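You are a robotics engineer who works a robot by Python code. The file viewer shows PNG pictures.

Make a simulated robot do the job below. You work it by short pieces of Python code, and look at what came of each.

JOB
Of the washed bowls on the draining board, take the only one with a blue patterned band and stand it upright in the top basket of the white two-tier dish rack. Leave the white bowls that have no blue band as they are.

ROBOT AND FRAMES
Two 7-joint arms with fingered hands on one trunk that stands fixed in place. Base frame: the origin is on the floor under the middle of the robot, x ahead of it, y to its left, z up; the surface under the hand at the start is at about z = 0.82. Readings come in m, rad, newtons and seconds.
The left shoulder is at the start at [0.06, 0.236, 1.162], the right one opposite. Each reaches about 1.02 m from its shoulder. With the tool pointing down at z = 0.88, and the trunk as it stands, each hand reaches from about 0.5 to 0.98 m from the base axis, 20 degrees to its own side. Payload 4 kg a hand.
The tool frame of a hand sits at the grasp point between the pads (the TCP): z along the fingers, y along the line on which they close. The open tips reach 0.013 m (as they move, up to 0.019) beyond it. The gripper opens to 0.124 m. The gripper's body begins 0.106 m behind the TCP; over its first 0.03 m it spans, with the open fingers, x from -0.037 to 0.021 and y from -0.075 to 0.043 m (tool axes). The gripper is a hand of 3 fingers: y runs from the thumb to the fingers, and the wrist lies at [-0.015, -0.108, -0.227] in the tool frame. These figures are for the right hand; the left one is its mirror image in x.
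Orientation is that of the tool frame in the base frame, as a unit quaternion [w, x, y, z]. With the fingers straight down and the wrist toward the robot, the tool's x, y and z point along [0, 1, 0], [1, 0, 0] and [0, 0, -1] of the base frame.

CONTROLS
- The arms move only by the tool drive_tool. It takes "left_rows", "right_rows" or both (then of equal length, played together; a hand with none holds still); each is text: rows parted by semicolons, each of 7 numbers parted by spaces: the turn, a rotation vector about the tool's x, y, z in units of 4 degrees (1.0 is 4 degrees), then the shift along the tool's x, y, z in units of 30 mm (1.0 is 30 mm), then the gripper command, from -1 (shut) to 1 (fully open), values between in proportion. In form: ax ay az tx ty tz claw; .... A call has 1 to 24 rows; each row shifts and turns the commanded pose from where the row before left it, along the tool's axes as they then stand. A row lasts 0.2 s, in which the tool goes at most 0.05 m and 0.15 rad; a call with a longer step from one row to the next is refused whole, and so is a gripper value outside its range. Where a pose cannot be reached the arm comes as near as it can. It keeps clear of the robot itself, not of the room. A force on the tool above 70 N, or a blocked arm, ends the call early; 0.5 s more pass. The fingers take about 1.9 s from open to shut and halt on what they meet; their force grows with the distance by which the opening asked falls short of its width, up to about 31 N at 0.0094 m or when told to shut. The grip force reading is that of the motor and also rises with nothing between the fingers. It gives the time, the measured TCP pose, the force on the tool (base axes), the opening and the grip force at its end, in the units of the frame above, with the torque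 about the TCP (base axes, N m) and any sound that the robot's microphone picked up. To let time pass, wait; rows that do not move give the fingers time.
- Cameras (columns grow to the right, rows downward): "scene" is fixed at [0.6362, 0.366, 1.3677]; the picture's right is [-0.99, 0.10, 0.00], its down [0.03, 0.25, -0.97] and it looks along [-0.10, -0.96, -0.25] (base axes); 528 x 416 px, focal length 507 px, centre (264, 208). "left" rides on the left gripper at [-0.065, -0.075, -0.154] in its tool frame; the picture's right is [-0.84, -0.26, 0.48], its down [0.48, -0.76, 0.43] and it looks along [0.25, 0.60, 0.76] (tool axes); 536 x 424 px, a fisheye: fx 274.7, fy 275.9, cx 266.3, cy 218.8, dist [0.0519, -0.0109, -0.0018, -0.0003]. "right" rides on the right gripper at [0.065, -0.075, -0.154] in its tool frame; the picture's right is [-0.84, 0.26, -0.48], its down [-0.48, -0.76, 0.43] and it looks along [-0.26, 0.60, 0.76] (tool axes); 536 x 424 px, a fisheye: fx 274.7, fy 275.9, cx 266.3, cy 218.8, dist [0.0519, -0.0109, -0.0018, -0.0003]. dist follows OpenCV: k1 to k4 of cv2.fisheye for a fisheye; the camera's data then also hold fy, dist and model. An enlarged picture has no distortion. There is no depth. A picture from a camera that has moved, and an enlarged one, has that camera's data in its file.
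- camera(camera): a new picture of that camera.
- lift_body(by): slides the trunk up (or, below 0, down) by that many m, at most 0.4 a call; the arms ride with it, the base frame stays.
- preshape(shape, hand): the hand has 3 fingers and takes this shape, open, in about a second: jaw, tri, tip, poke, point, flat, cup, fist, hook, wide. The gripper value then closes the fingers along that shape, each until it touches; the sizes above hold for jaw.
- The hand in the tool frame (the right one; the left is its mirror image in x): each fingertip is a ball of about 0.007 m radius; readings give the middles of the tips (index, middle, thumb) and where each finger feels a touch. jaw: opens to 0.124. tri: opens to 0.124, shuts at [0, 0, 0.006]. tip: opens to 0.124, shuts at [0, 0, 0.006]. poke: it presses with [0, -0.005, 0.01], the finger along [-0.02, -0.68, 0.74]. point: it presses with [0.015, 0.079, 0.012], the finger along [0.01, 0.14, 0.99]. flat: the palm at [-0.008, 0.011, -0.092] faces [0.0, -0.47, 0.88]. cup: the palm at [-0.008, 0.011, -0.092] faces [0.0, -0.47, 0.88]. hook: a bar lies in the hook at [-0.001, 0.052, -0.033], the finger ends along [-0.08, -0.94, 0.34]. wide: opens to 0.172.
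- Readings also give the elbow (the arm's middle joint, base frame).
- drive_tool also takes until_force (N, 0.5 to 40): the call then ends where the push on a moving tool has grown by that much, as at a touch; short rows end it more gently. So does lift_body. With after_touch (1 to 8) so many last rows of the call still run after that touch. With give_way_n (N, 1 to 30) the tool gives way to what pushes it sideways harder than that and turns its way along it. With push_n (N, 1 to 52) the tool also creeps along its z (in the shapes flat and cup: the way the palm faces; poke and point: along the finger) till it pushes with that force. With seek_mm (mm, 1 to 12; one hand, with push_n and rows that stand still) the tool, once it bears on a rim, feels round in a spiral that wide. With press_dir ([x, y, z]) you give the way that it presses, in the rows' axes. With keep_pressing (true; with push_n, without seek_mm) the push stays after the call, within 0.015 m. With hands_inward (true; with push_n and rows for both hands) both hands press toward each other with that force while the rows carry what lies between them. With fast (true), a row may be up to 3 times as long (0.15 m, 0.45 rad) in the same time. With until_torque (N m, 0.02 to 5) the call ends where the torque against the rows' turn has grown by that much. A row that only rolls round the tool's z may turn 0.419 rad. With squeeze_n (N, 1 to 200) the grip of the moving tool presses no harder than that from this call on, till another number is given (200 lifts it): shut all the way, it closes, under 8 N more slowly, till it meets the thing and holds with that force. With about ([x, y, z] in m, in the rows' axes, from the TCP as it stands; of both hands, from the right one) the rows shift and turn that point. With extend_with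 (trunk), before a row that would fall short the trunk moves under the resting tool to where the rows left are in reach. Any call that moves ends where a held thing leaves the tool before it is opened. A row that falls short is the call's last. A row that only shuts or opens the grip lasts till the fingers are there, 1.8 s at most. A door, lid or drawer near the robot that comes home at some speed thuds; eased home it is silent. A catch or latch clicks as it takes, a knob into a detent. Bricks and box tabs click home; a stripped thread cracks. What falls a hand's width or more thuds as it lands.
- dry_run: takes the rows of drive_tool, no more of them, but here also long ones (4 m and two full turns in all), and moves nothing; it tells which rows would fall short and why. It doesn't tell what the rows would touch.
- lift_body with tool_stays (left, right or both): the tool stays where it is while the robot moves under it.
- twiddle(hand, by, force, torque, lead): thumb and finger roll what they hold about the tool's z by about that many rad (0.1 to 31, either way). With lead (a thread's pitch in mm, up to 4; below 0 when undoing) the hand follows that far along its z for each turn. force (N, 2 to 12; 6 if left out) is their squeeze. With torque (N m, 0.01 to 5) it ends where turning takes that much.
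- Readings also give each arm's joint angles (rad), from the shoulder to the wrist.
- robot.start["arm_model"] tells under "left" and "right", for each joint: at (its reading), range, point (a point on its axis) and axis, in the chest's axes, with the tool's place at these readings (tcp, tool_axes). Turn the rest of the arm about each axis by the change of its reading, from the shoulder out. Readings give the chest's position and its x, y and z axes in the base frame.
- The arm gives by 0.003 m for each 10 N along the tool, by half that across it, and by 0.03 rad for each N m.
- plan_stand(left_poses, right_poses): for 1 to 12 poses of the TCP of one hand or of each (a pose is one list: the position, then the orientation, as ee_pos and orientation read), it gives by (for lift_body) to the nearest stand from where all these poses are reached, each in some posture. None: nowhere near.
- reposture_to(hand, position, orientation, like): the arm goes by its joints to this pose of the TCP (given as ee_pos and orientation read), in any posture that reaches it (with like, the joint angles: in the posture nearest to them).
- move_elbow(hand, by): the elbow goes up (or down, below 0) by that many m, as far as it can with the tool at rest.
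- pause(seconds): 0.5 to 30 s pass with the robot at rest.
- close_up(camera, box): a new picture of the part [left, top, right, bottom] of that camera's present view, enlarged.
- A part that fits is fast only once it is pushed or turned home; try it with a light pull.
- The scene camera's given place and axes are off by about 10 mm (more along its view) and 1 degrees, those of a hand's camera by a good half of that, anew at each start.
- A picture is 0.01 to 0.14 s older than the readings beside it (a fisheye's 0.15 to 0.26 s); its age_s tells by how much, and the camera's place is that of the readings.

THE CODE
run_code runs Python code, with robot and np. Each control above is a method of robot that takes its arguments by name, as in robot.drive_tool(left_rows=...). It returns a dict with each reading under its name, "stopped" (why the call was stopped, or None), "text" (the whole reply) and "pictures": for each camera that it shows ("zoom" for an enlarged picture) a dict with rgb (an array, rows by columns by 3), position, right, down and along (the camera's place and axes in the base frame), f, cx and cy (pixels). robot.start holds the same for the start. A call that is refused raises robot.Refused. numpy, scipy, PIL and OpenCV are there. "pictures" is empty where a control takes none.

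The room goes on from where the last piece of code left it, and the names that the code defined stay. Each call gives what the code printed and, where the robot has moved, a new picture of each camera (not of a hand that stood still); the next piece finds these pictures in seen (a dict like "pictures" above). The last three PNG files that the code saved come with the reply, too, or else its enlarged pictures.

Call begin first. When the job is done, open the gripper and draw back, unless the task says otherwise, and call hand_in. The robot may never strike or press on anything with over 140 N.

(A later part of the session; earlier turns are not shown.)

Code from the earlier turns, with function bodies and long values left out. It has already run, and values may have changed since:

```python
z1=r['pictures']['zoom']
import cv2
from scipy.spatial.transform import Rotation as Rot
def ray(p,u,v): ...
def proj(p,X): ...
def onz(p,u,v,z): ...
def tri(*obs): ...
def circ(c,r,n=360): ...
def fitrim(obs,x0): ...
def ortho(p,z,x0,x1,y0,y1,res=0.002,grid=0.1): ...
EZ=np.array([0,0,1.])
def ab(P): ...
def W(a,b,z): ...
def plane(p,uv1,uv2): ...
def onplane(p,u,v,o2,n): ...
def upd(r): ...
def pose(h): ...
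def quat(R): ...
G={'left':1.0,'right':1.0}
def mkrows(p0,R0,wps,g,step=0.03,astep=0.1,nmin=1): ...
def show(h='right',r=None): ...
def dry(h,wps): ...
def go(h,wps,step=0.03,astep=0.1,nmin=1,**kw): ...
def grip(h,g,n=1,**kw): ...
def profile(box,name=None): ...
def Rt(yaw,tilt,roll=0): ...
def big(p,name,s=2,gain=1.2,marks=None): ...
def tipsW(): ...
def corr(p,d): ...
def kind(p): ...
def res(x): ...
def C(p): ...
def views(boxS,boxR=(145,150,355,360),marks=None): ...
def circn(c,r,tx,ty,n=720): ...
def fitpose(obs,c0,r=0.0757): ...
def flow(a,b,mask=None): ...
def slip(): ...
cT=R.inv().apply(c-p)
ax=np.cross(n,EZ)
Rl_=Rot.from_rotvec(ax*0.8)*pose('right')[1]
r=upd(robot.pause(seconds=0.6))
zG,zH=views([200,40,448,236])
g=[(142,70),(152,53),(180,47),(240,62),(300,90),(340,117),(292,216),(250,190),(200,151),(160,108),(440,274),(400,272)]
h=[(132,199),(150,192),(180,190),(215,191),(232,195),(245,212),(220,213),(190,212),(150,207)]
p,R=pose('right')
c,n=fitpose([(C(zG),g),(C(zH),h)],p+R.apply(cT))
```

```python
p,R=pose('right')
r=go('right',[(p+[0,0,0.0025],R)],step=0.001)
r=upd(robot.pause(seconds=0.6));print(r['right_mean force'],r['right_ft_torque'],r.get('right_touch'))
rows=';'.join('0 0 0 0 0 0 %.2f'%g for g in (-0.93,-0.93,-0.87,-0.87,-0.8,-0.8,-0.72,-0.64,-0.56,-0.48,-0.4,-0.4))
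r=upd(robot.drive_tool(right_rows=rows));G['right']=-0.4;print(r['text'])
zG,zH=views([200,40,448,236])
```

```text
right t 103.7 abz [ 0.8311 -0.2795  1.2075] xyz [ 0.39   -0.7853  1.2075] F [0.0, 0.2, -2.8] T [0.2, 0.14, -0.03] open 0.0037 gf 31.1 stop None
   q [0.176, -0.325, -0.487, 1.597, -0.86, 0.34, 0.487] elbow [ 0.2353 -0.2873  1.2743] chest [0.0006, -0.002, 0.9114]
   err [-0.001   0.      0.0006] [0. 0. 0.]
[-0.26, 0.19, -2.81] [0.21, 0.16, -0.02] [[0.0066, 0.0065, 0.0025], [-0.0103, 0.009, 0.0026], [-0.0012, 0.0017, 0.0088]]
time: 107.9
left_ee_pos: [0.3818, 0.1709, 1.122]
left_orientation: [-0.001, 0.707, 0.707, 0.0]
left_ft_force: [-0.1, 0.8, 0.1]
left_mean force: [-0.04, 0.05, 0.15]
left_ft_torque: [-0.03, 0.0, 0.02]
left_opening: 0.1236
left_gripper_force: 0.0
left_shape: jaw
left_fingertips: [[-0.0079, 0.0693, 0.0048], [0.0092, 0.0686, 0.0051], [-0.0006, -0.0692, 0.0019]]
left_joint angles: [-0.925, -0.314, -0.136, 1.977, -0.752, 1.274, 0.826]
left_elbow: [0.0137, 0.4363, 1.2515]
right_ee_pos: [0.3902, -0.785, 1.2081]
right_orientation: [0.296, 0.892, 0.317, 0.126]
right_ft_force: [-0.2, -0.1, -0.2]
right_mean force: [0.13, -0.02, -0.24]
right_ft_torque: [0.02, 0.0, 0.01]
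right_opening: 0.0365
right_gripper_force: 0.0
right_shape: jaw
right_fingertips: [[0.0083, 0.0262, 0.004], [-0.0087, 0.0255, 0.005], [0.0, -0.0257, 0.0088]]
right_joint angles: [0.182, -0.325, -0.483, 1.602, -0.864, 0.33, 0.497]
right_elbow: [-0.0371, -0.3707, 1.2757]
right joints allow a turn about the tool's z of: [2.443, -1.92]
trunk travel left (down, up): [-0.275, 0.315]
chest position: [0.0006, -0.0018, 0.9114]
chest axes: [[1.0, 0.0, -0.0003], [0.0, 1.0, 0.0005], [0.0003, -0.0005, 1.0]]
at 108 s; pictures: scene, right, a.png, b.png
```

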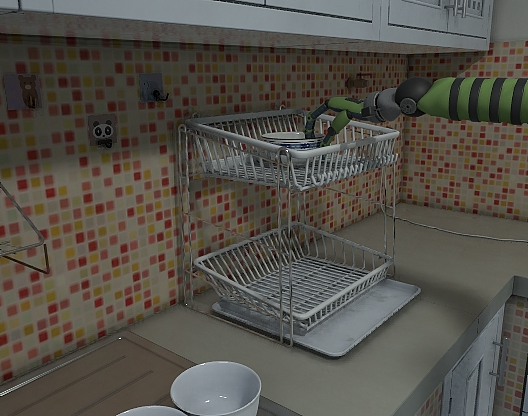

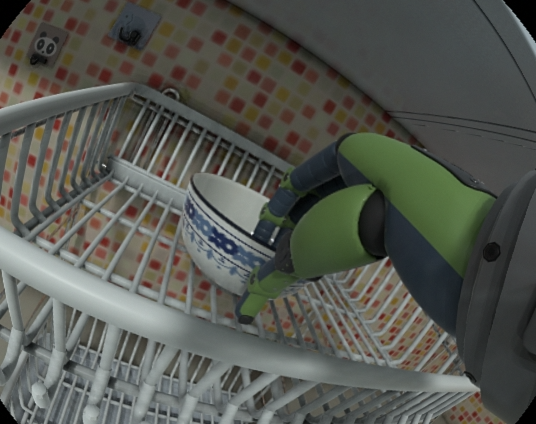

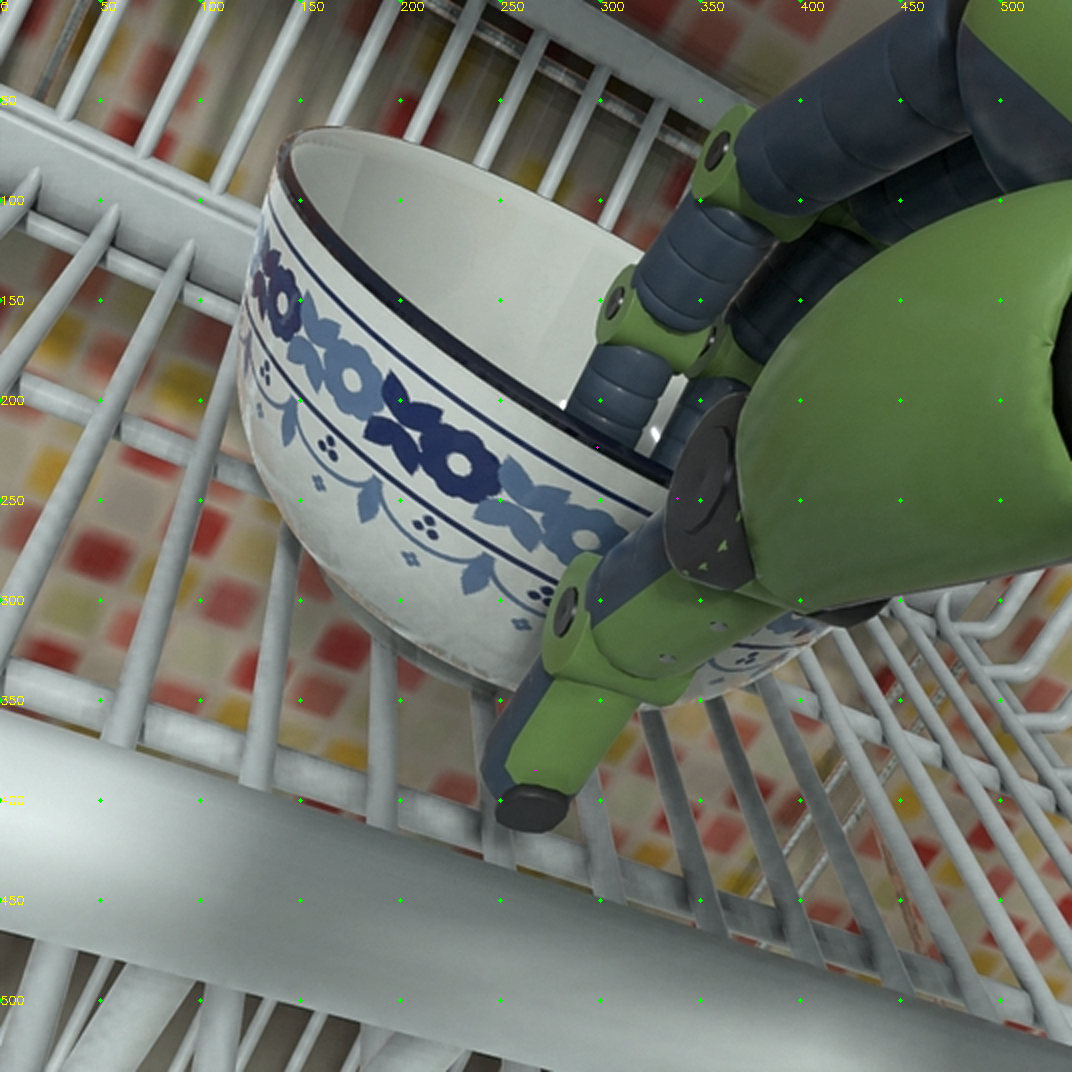

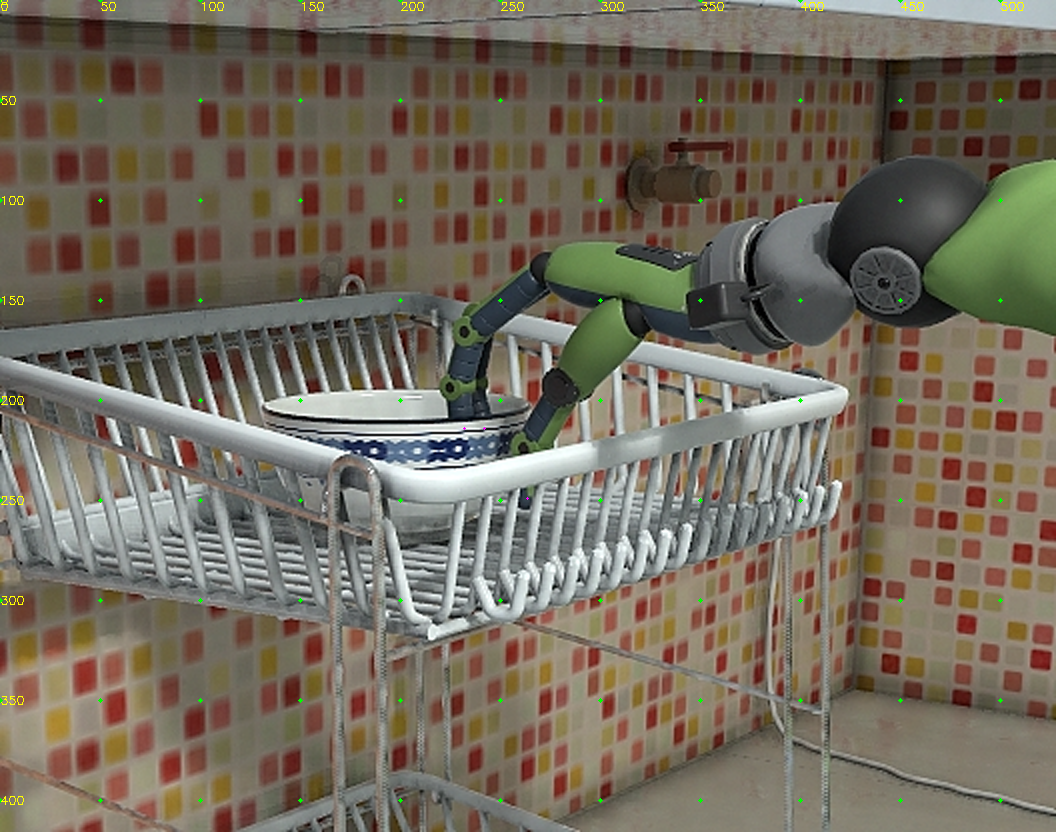

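```python
p,R=pose('right')
r=go('right',[(p+W(-0.005,0,0.035),R),(p+W(-0.02,0,0.085),R)],step=0.008,until_force=3)
if not r['stopped']:
    r=go('right',[(W(0.66,-0.28,1.30),R)],step=0.015,until_force=5)
if not r['stopped']:
    r=go('right',[(W(0.57,-0.34,1.35),Rt(-52,24))],step=0.02,astep=0.05)
    grip('right',1)
    upd(robot.pause(seconds=2))
zK=robot.close_up(camera='scene',box=[220,90,380,210])['pictures']['zoom']
zL=robot.close_up(camera='right',box=[70,100,270,300])['pictures']['zoom']
big(zL,'a.png');big(zK,'b.png',gain=1.6)
```

```text
right t 111.9 abz [ 0.811  -0.2782  1.2923] xyz [ 0.3767 -0.7702  1.2923] F [-0.7, 0.0, -0.3] T [0.01, -0.01, -0.04] open 0.037 gf 0.0 stop None
   q [0.084, -0.339, -0.44, 1.389, -0.777, 0.571, 0.353] elbow [ 0.239  -0.2926  1.2717] chest [0.0005, -0.0017, 0.9114]
   err [-0.      0.0009 -0.0008] [ 0.04 -0.1  -0.03]
right t 119.3 abz [ 0.6611 -0.2826  1.3011] xyz [ 0.2677 -0.6673  1.3011] F [-0.8, 0.6, 0.0] T [-0.03, 0.04, 0.01] open 0.037 gf 0.0 stop None
   q [0.227, -0.675, -0.169, 1.67, -0.883, 0.717, 0.435] elbow [ 0.1102 -0.3279  1.2413] chest [-0.0007, -0.0002, 0.911]
   err [ 0.0011 -0.0026  0.0011] [0. 0. 0.]
right t 121.0 abz [ 0.5687 -0.3389  1.3486] xyz [ 0.1625 -0.6418  1.3486] F [-0.4, 0.4, -0.4] T [0.0, -0.03, 0.02] open 0.037 gf 0.0 stop None
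   q [0.195, -0.656, -0.122, 1.311, -0.738, 1.237, 0.152] elbow [ 0.1179 -0.3297  1.2437] chest [-0.0008, -0.0002, 0.911]
   err [-0.0013  0.0011 -0.0014] [ 0.27 -0.01  0.31]
right t 122.4 abz [ 0.5689 -0.339   1.3487] xyz [ 0.1626 -0.642   1.3487] F [0.1, -0.4, 0.0] T [-0.02, -0.01, -0.02] open 0.1238 gf 0.0 stop None
   q [0.195, -0.654, -0.122, 1.311, -0.738, 1.237, 0.152] elbow [ 0.1224 -0.3303  1.2409] chest [-0.0008, -0.0002, 0.911]
   tips [[0.0082, 0.0685, 0.0043], [-0.0093, 0.0686, 0.0052], [0.0005, -0.069, 0.0025]]
at 124 s; pictures: scene, right, a.png, b.png
```

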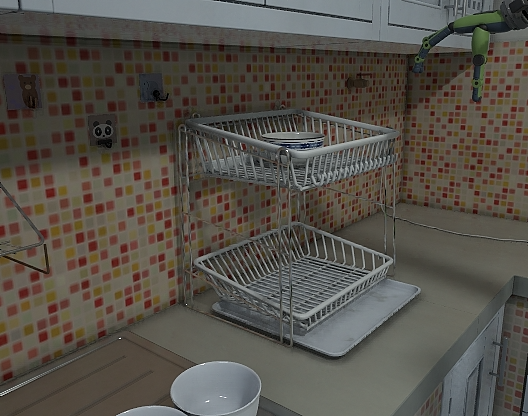

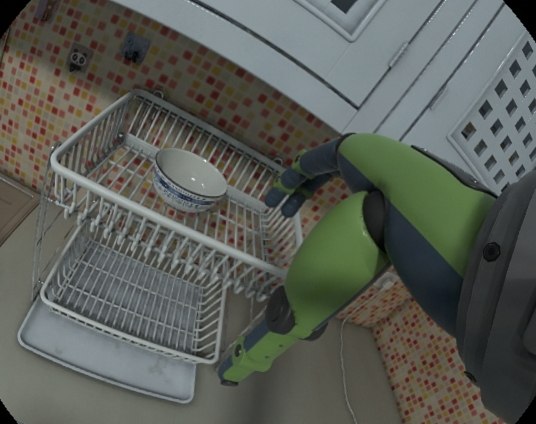

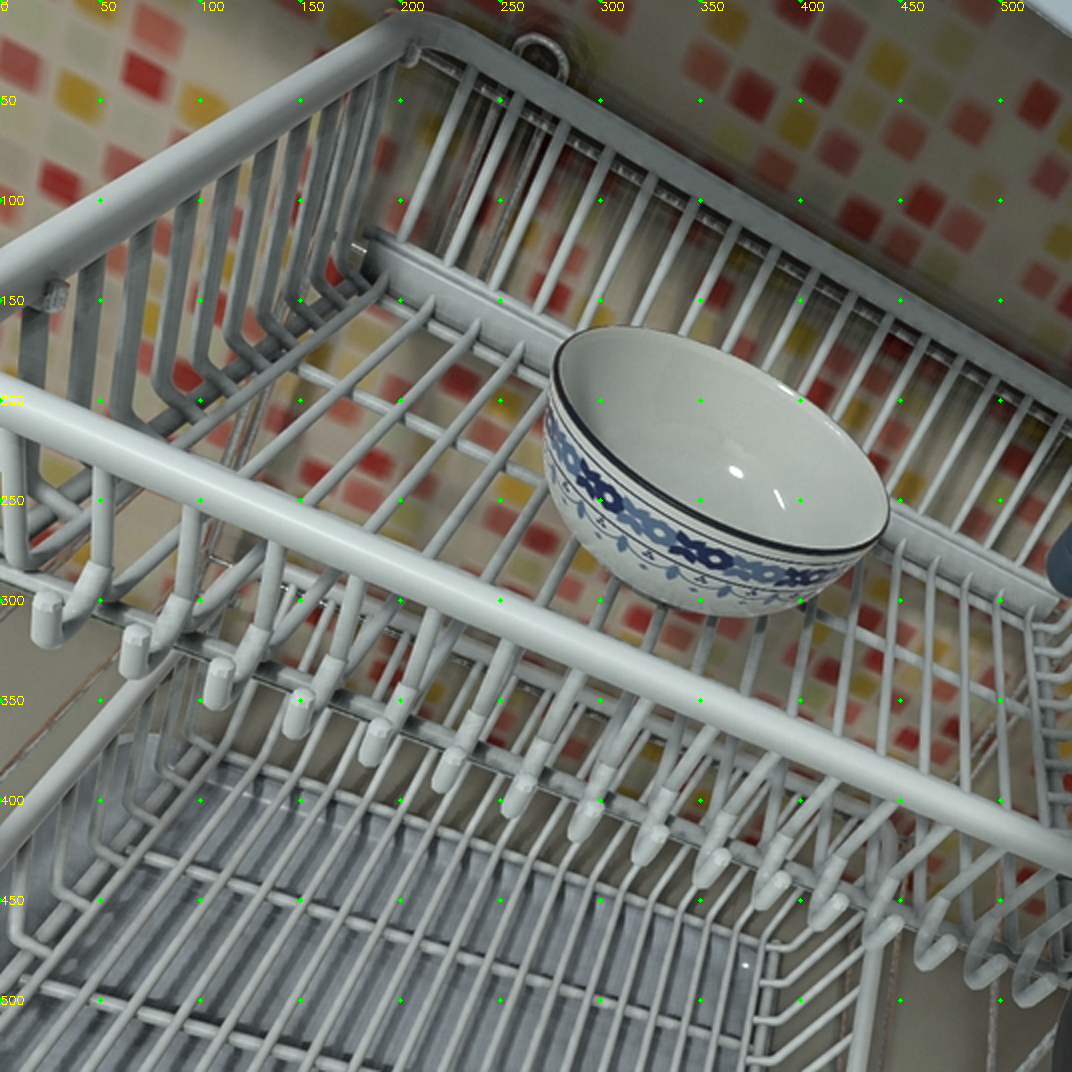

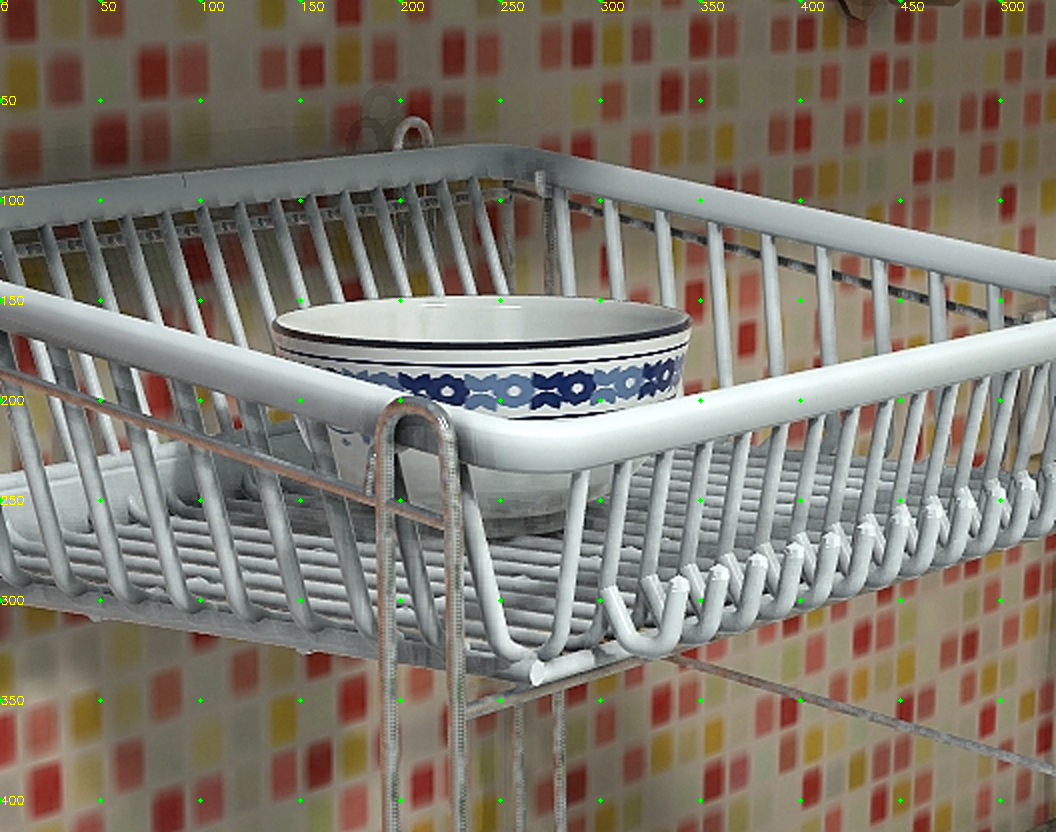

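```python
g=[(275,190),(283,170),(310,162),(360,175),(410,205),(438,235),(444,255),(435,271),(410,277),(360,266),(310,236),(285,210)]
h=[(136,164),(160,153),(200,149),(250,147),(300,150),(335,156),(346,163),(320,171),(250,174),(200,174),(160,170)]
c,n=fitpose([(C(zL),g),(C(zK),h)],W(0.91,-0.28,1.228))
r=go('right',[(W(0.52,-0.32,1.33),Rt(-50,20))],step=0.02)
upd(robot.pause(seconds=3))
zK2=robot.close_up(camera='scene',box=[220,90,380,210])['pictures']['zoom']
gr=lambda z:cv2.cvtColor(z['rgb'].astype(np.uint8),cv2.COLOR_RGB2GRAY)
def lk(a,b,P):
    P=np.float32(P).reshape(-1,1,2);Q,_,_=cv2.calcOpticalFlowPyrLK(gr(a),gr(b),P,None,winSize=(21,21),maxLevel=2);return np.round((Q-P).reshape(-1,2),1).tolist()
print('bowl drift px',lk(zK,zK2,[(222,195),(288,194),(332,188)]))
zW=robot.close_up(camera='scene',box=[30,290,290,416])['pictures']['zoom']
print('white bowls px',lk(z1,zW,[(289,355),(460,333),(390,305),(200,404),(300,404)]))
zV=robot.close_up(camera='left',box=[390,0,536,130])['pictures']['zoom']
```

```text
rim centre [ 0.9067 -0.2822  1.2286] normal [-0.0112  0.0096  0.9999] tilt 0.8 res 0.0011
right t 125.5 abz [ 0.5203 -0.3226  1.3323] xyz [ 0.1398 -0.596   1.3323] F [0.5, 0.4, 0.0] T [0.0, 0.0, 0.01] open 0.1237 gf 0.1 stop None
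   q [0.216, -0.73, -0.056, 1.384, -0.721, 1.342, 0.168] elbow [ 0.0916 -0.3344  1.2309] chest [-0.0009, -0.0001, 0.9111]
   err [ 0.0003 -0.0026  0.0023] [-0.07  0.18 -0.19]
bowl drift px [[-0.0, -0.0], [0.0, -0.0], [0.0, 0.0]]
white bowls px [[-0.20000000298023224, -0.5], [76.9000015258789, 56.5], [-26.5, 0.699999988079071], [0.0, -0.10000000149011612], [0.10000000149011612, 0.0]]
at 129 s; pictures: scene, right, 137_zoom.png, 138_zoom.png, 139_zoom.png
```

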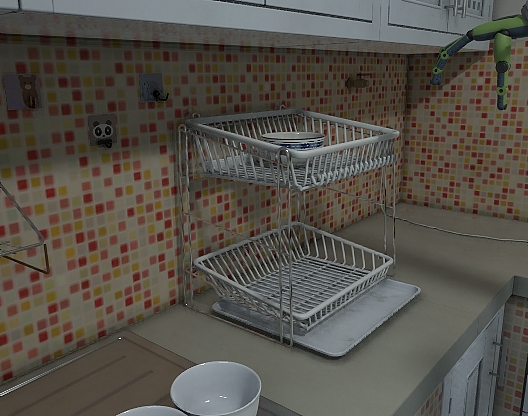

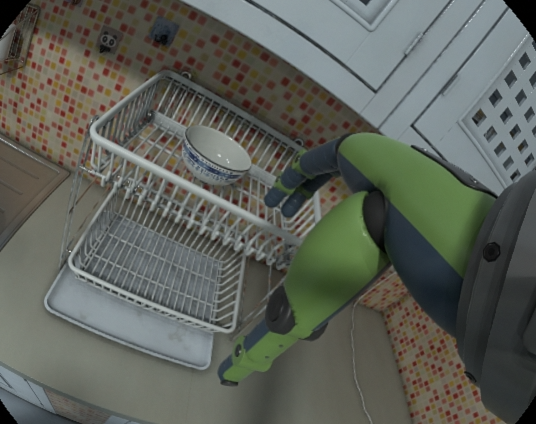

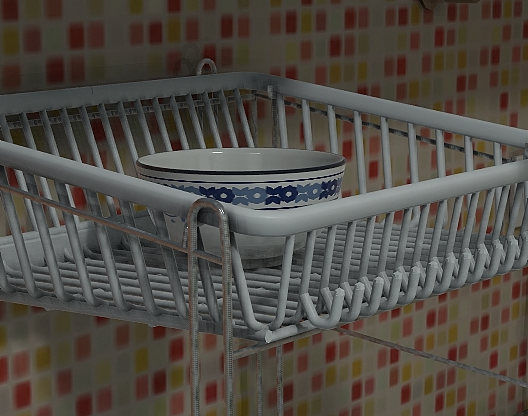

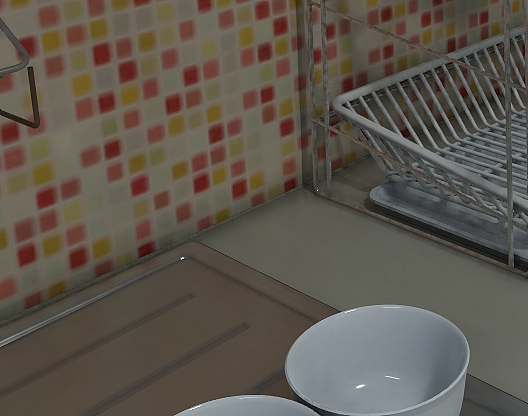

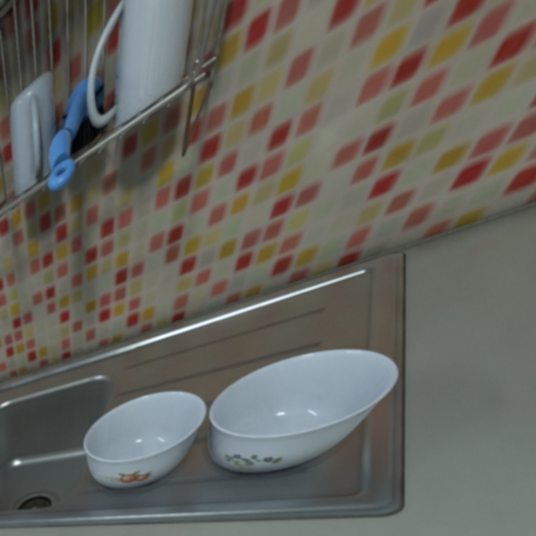

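Request:
hand_in()

```text
Handed in.
```

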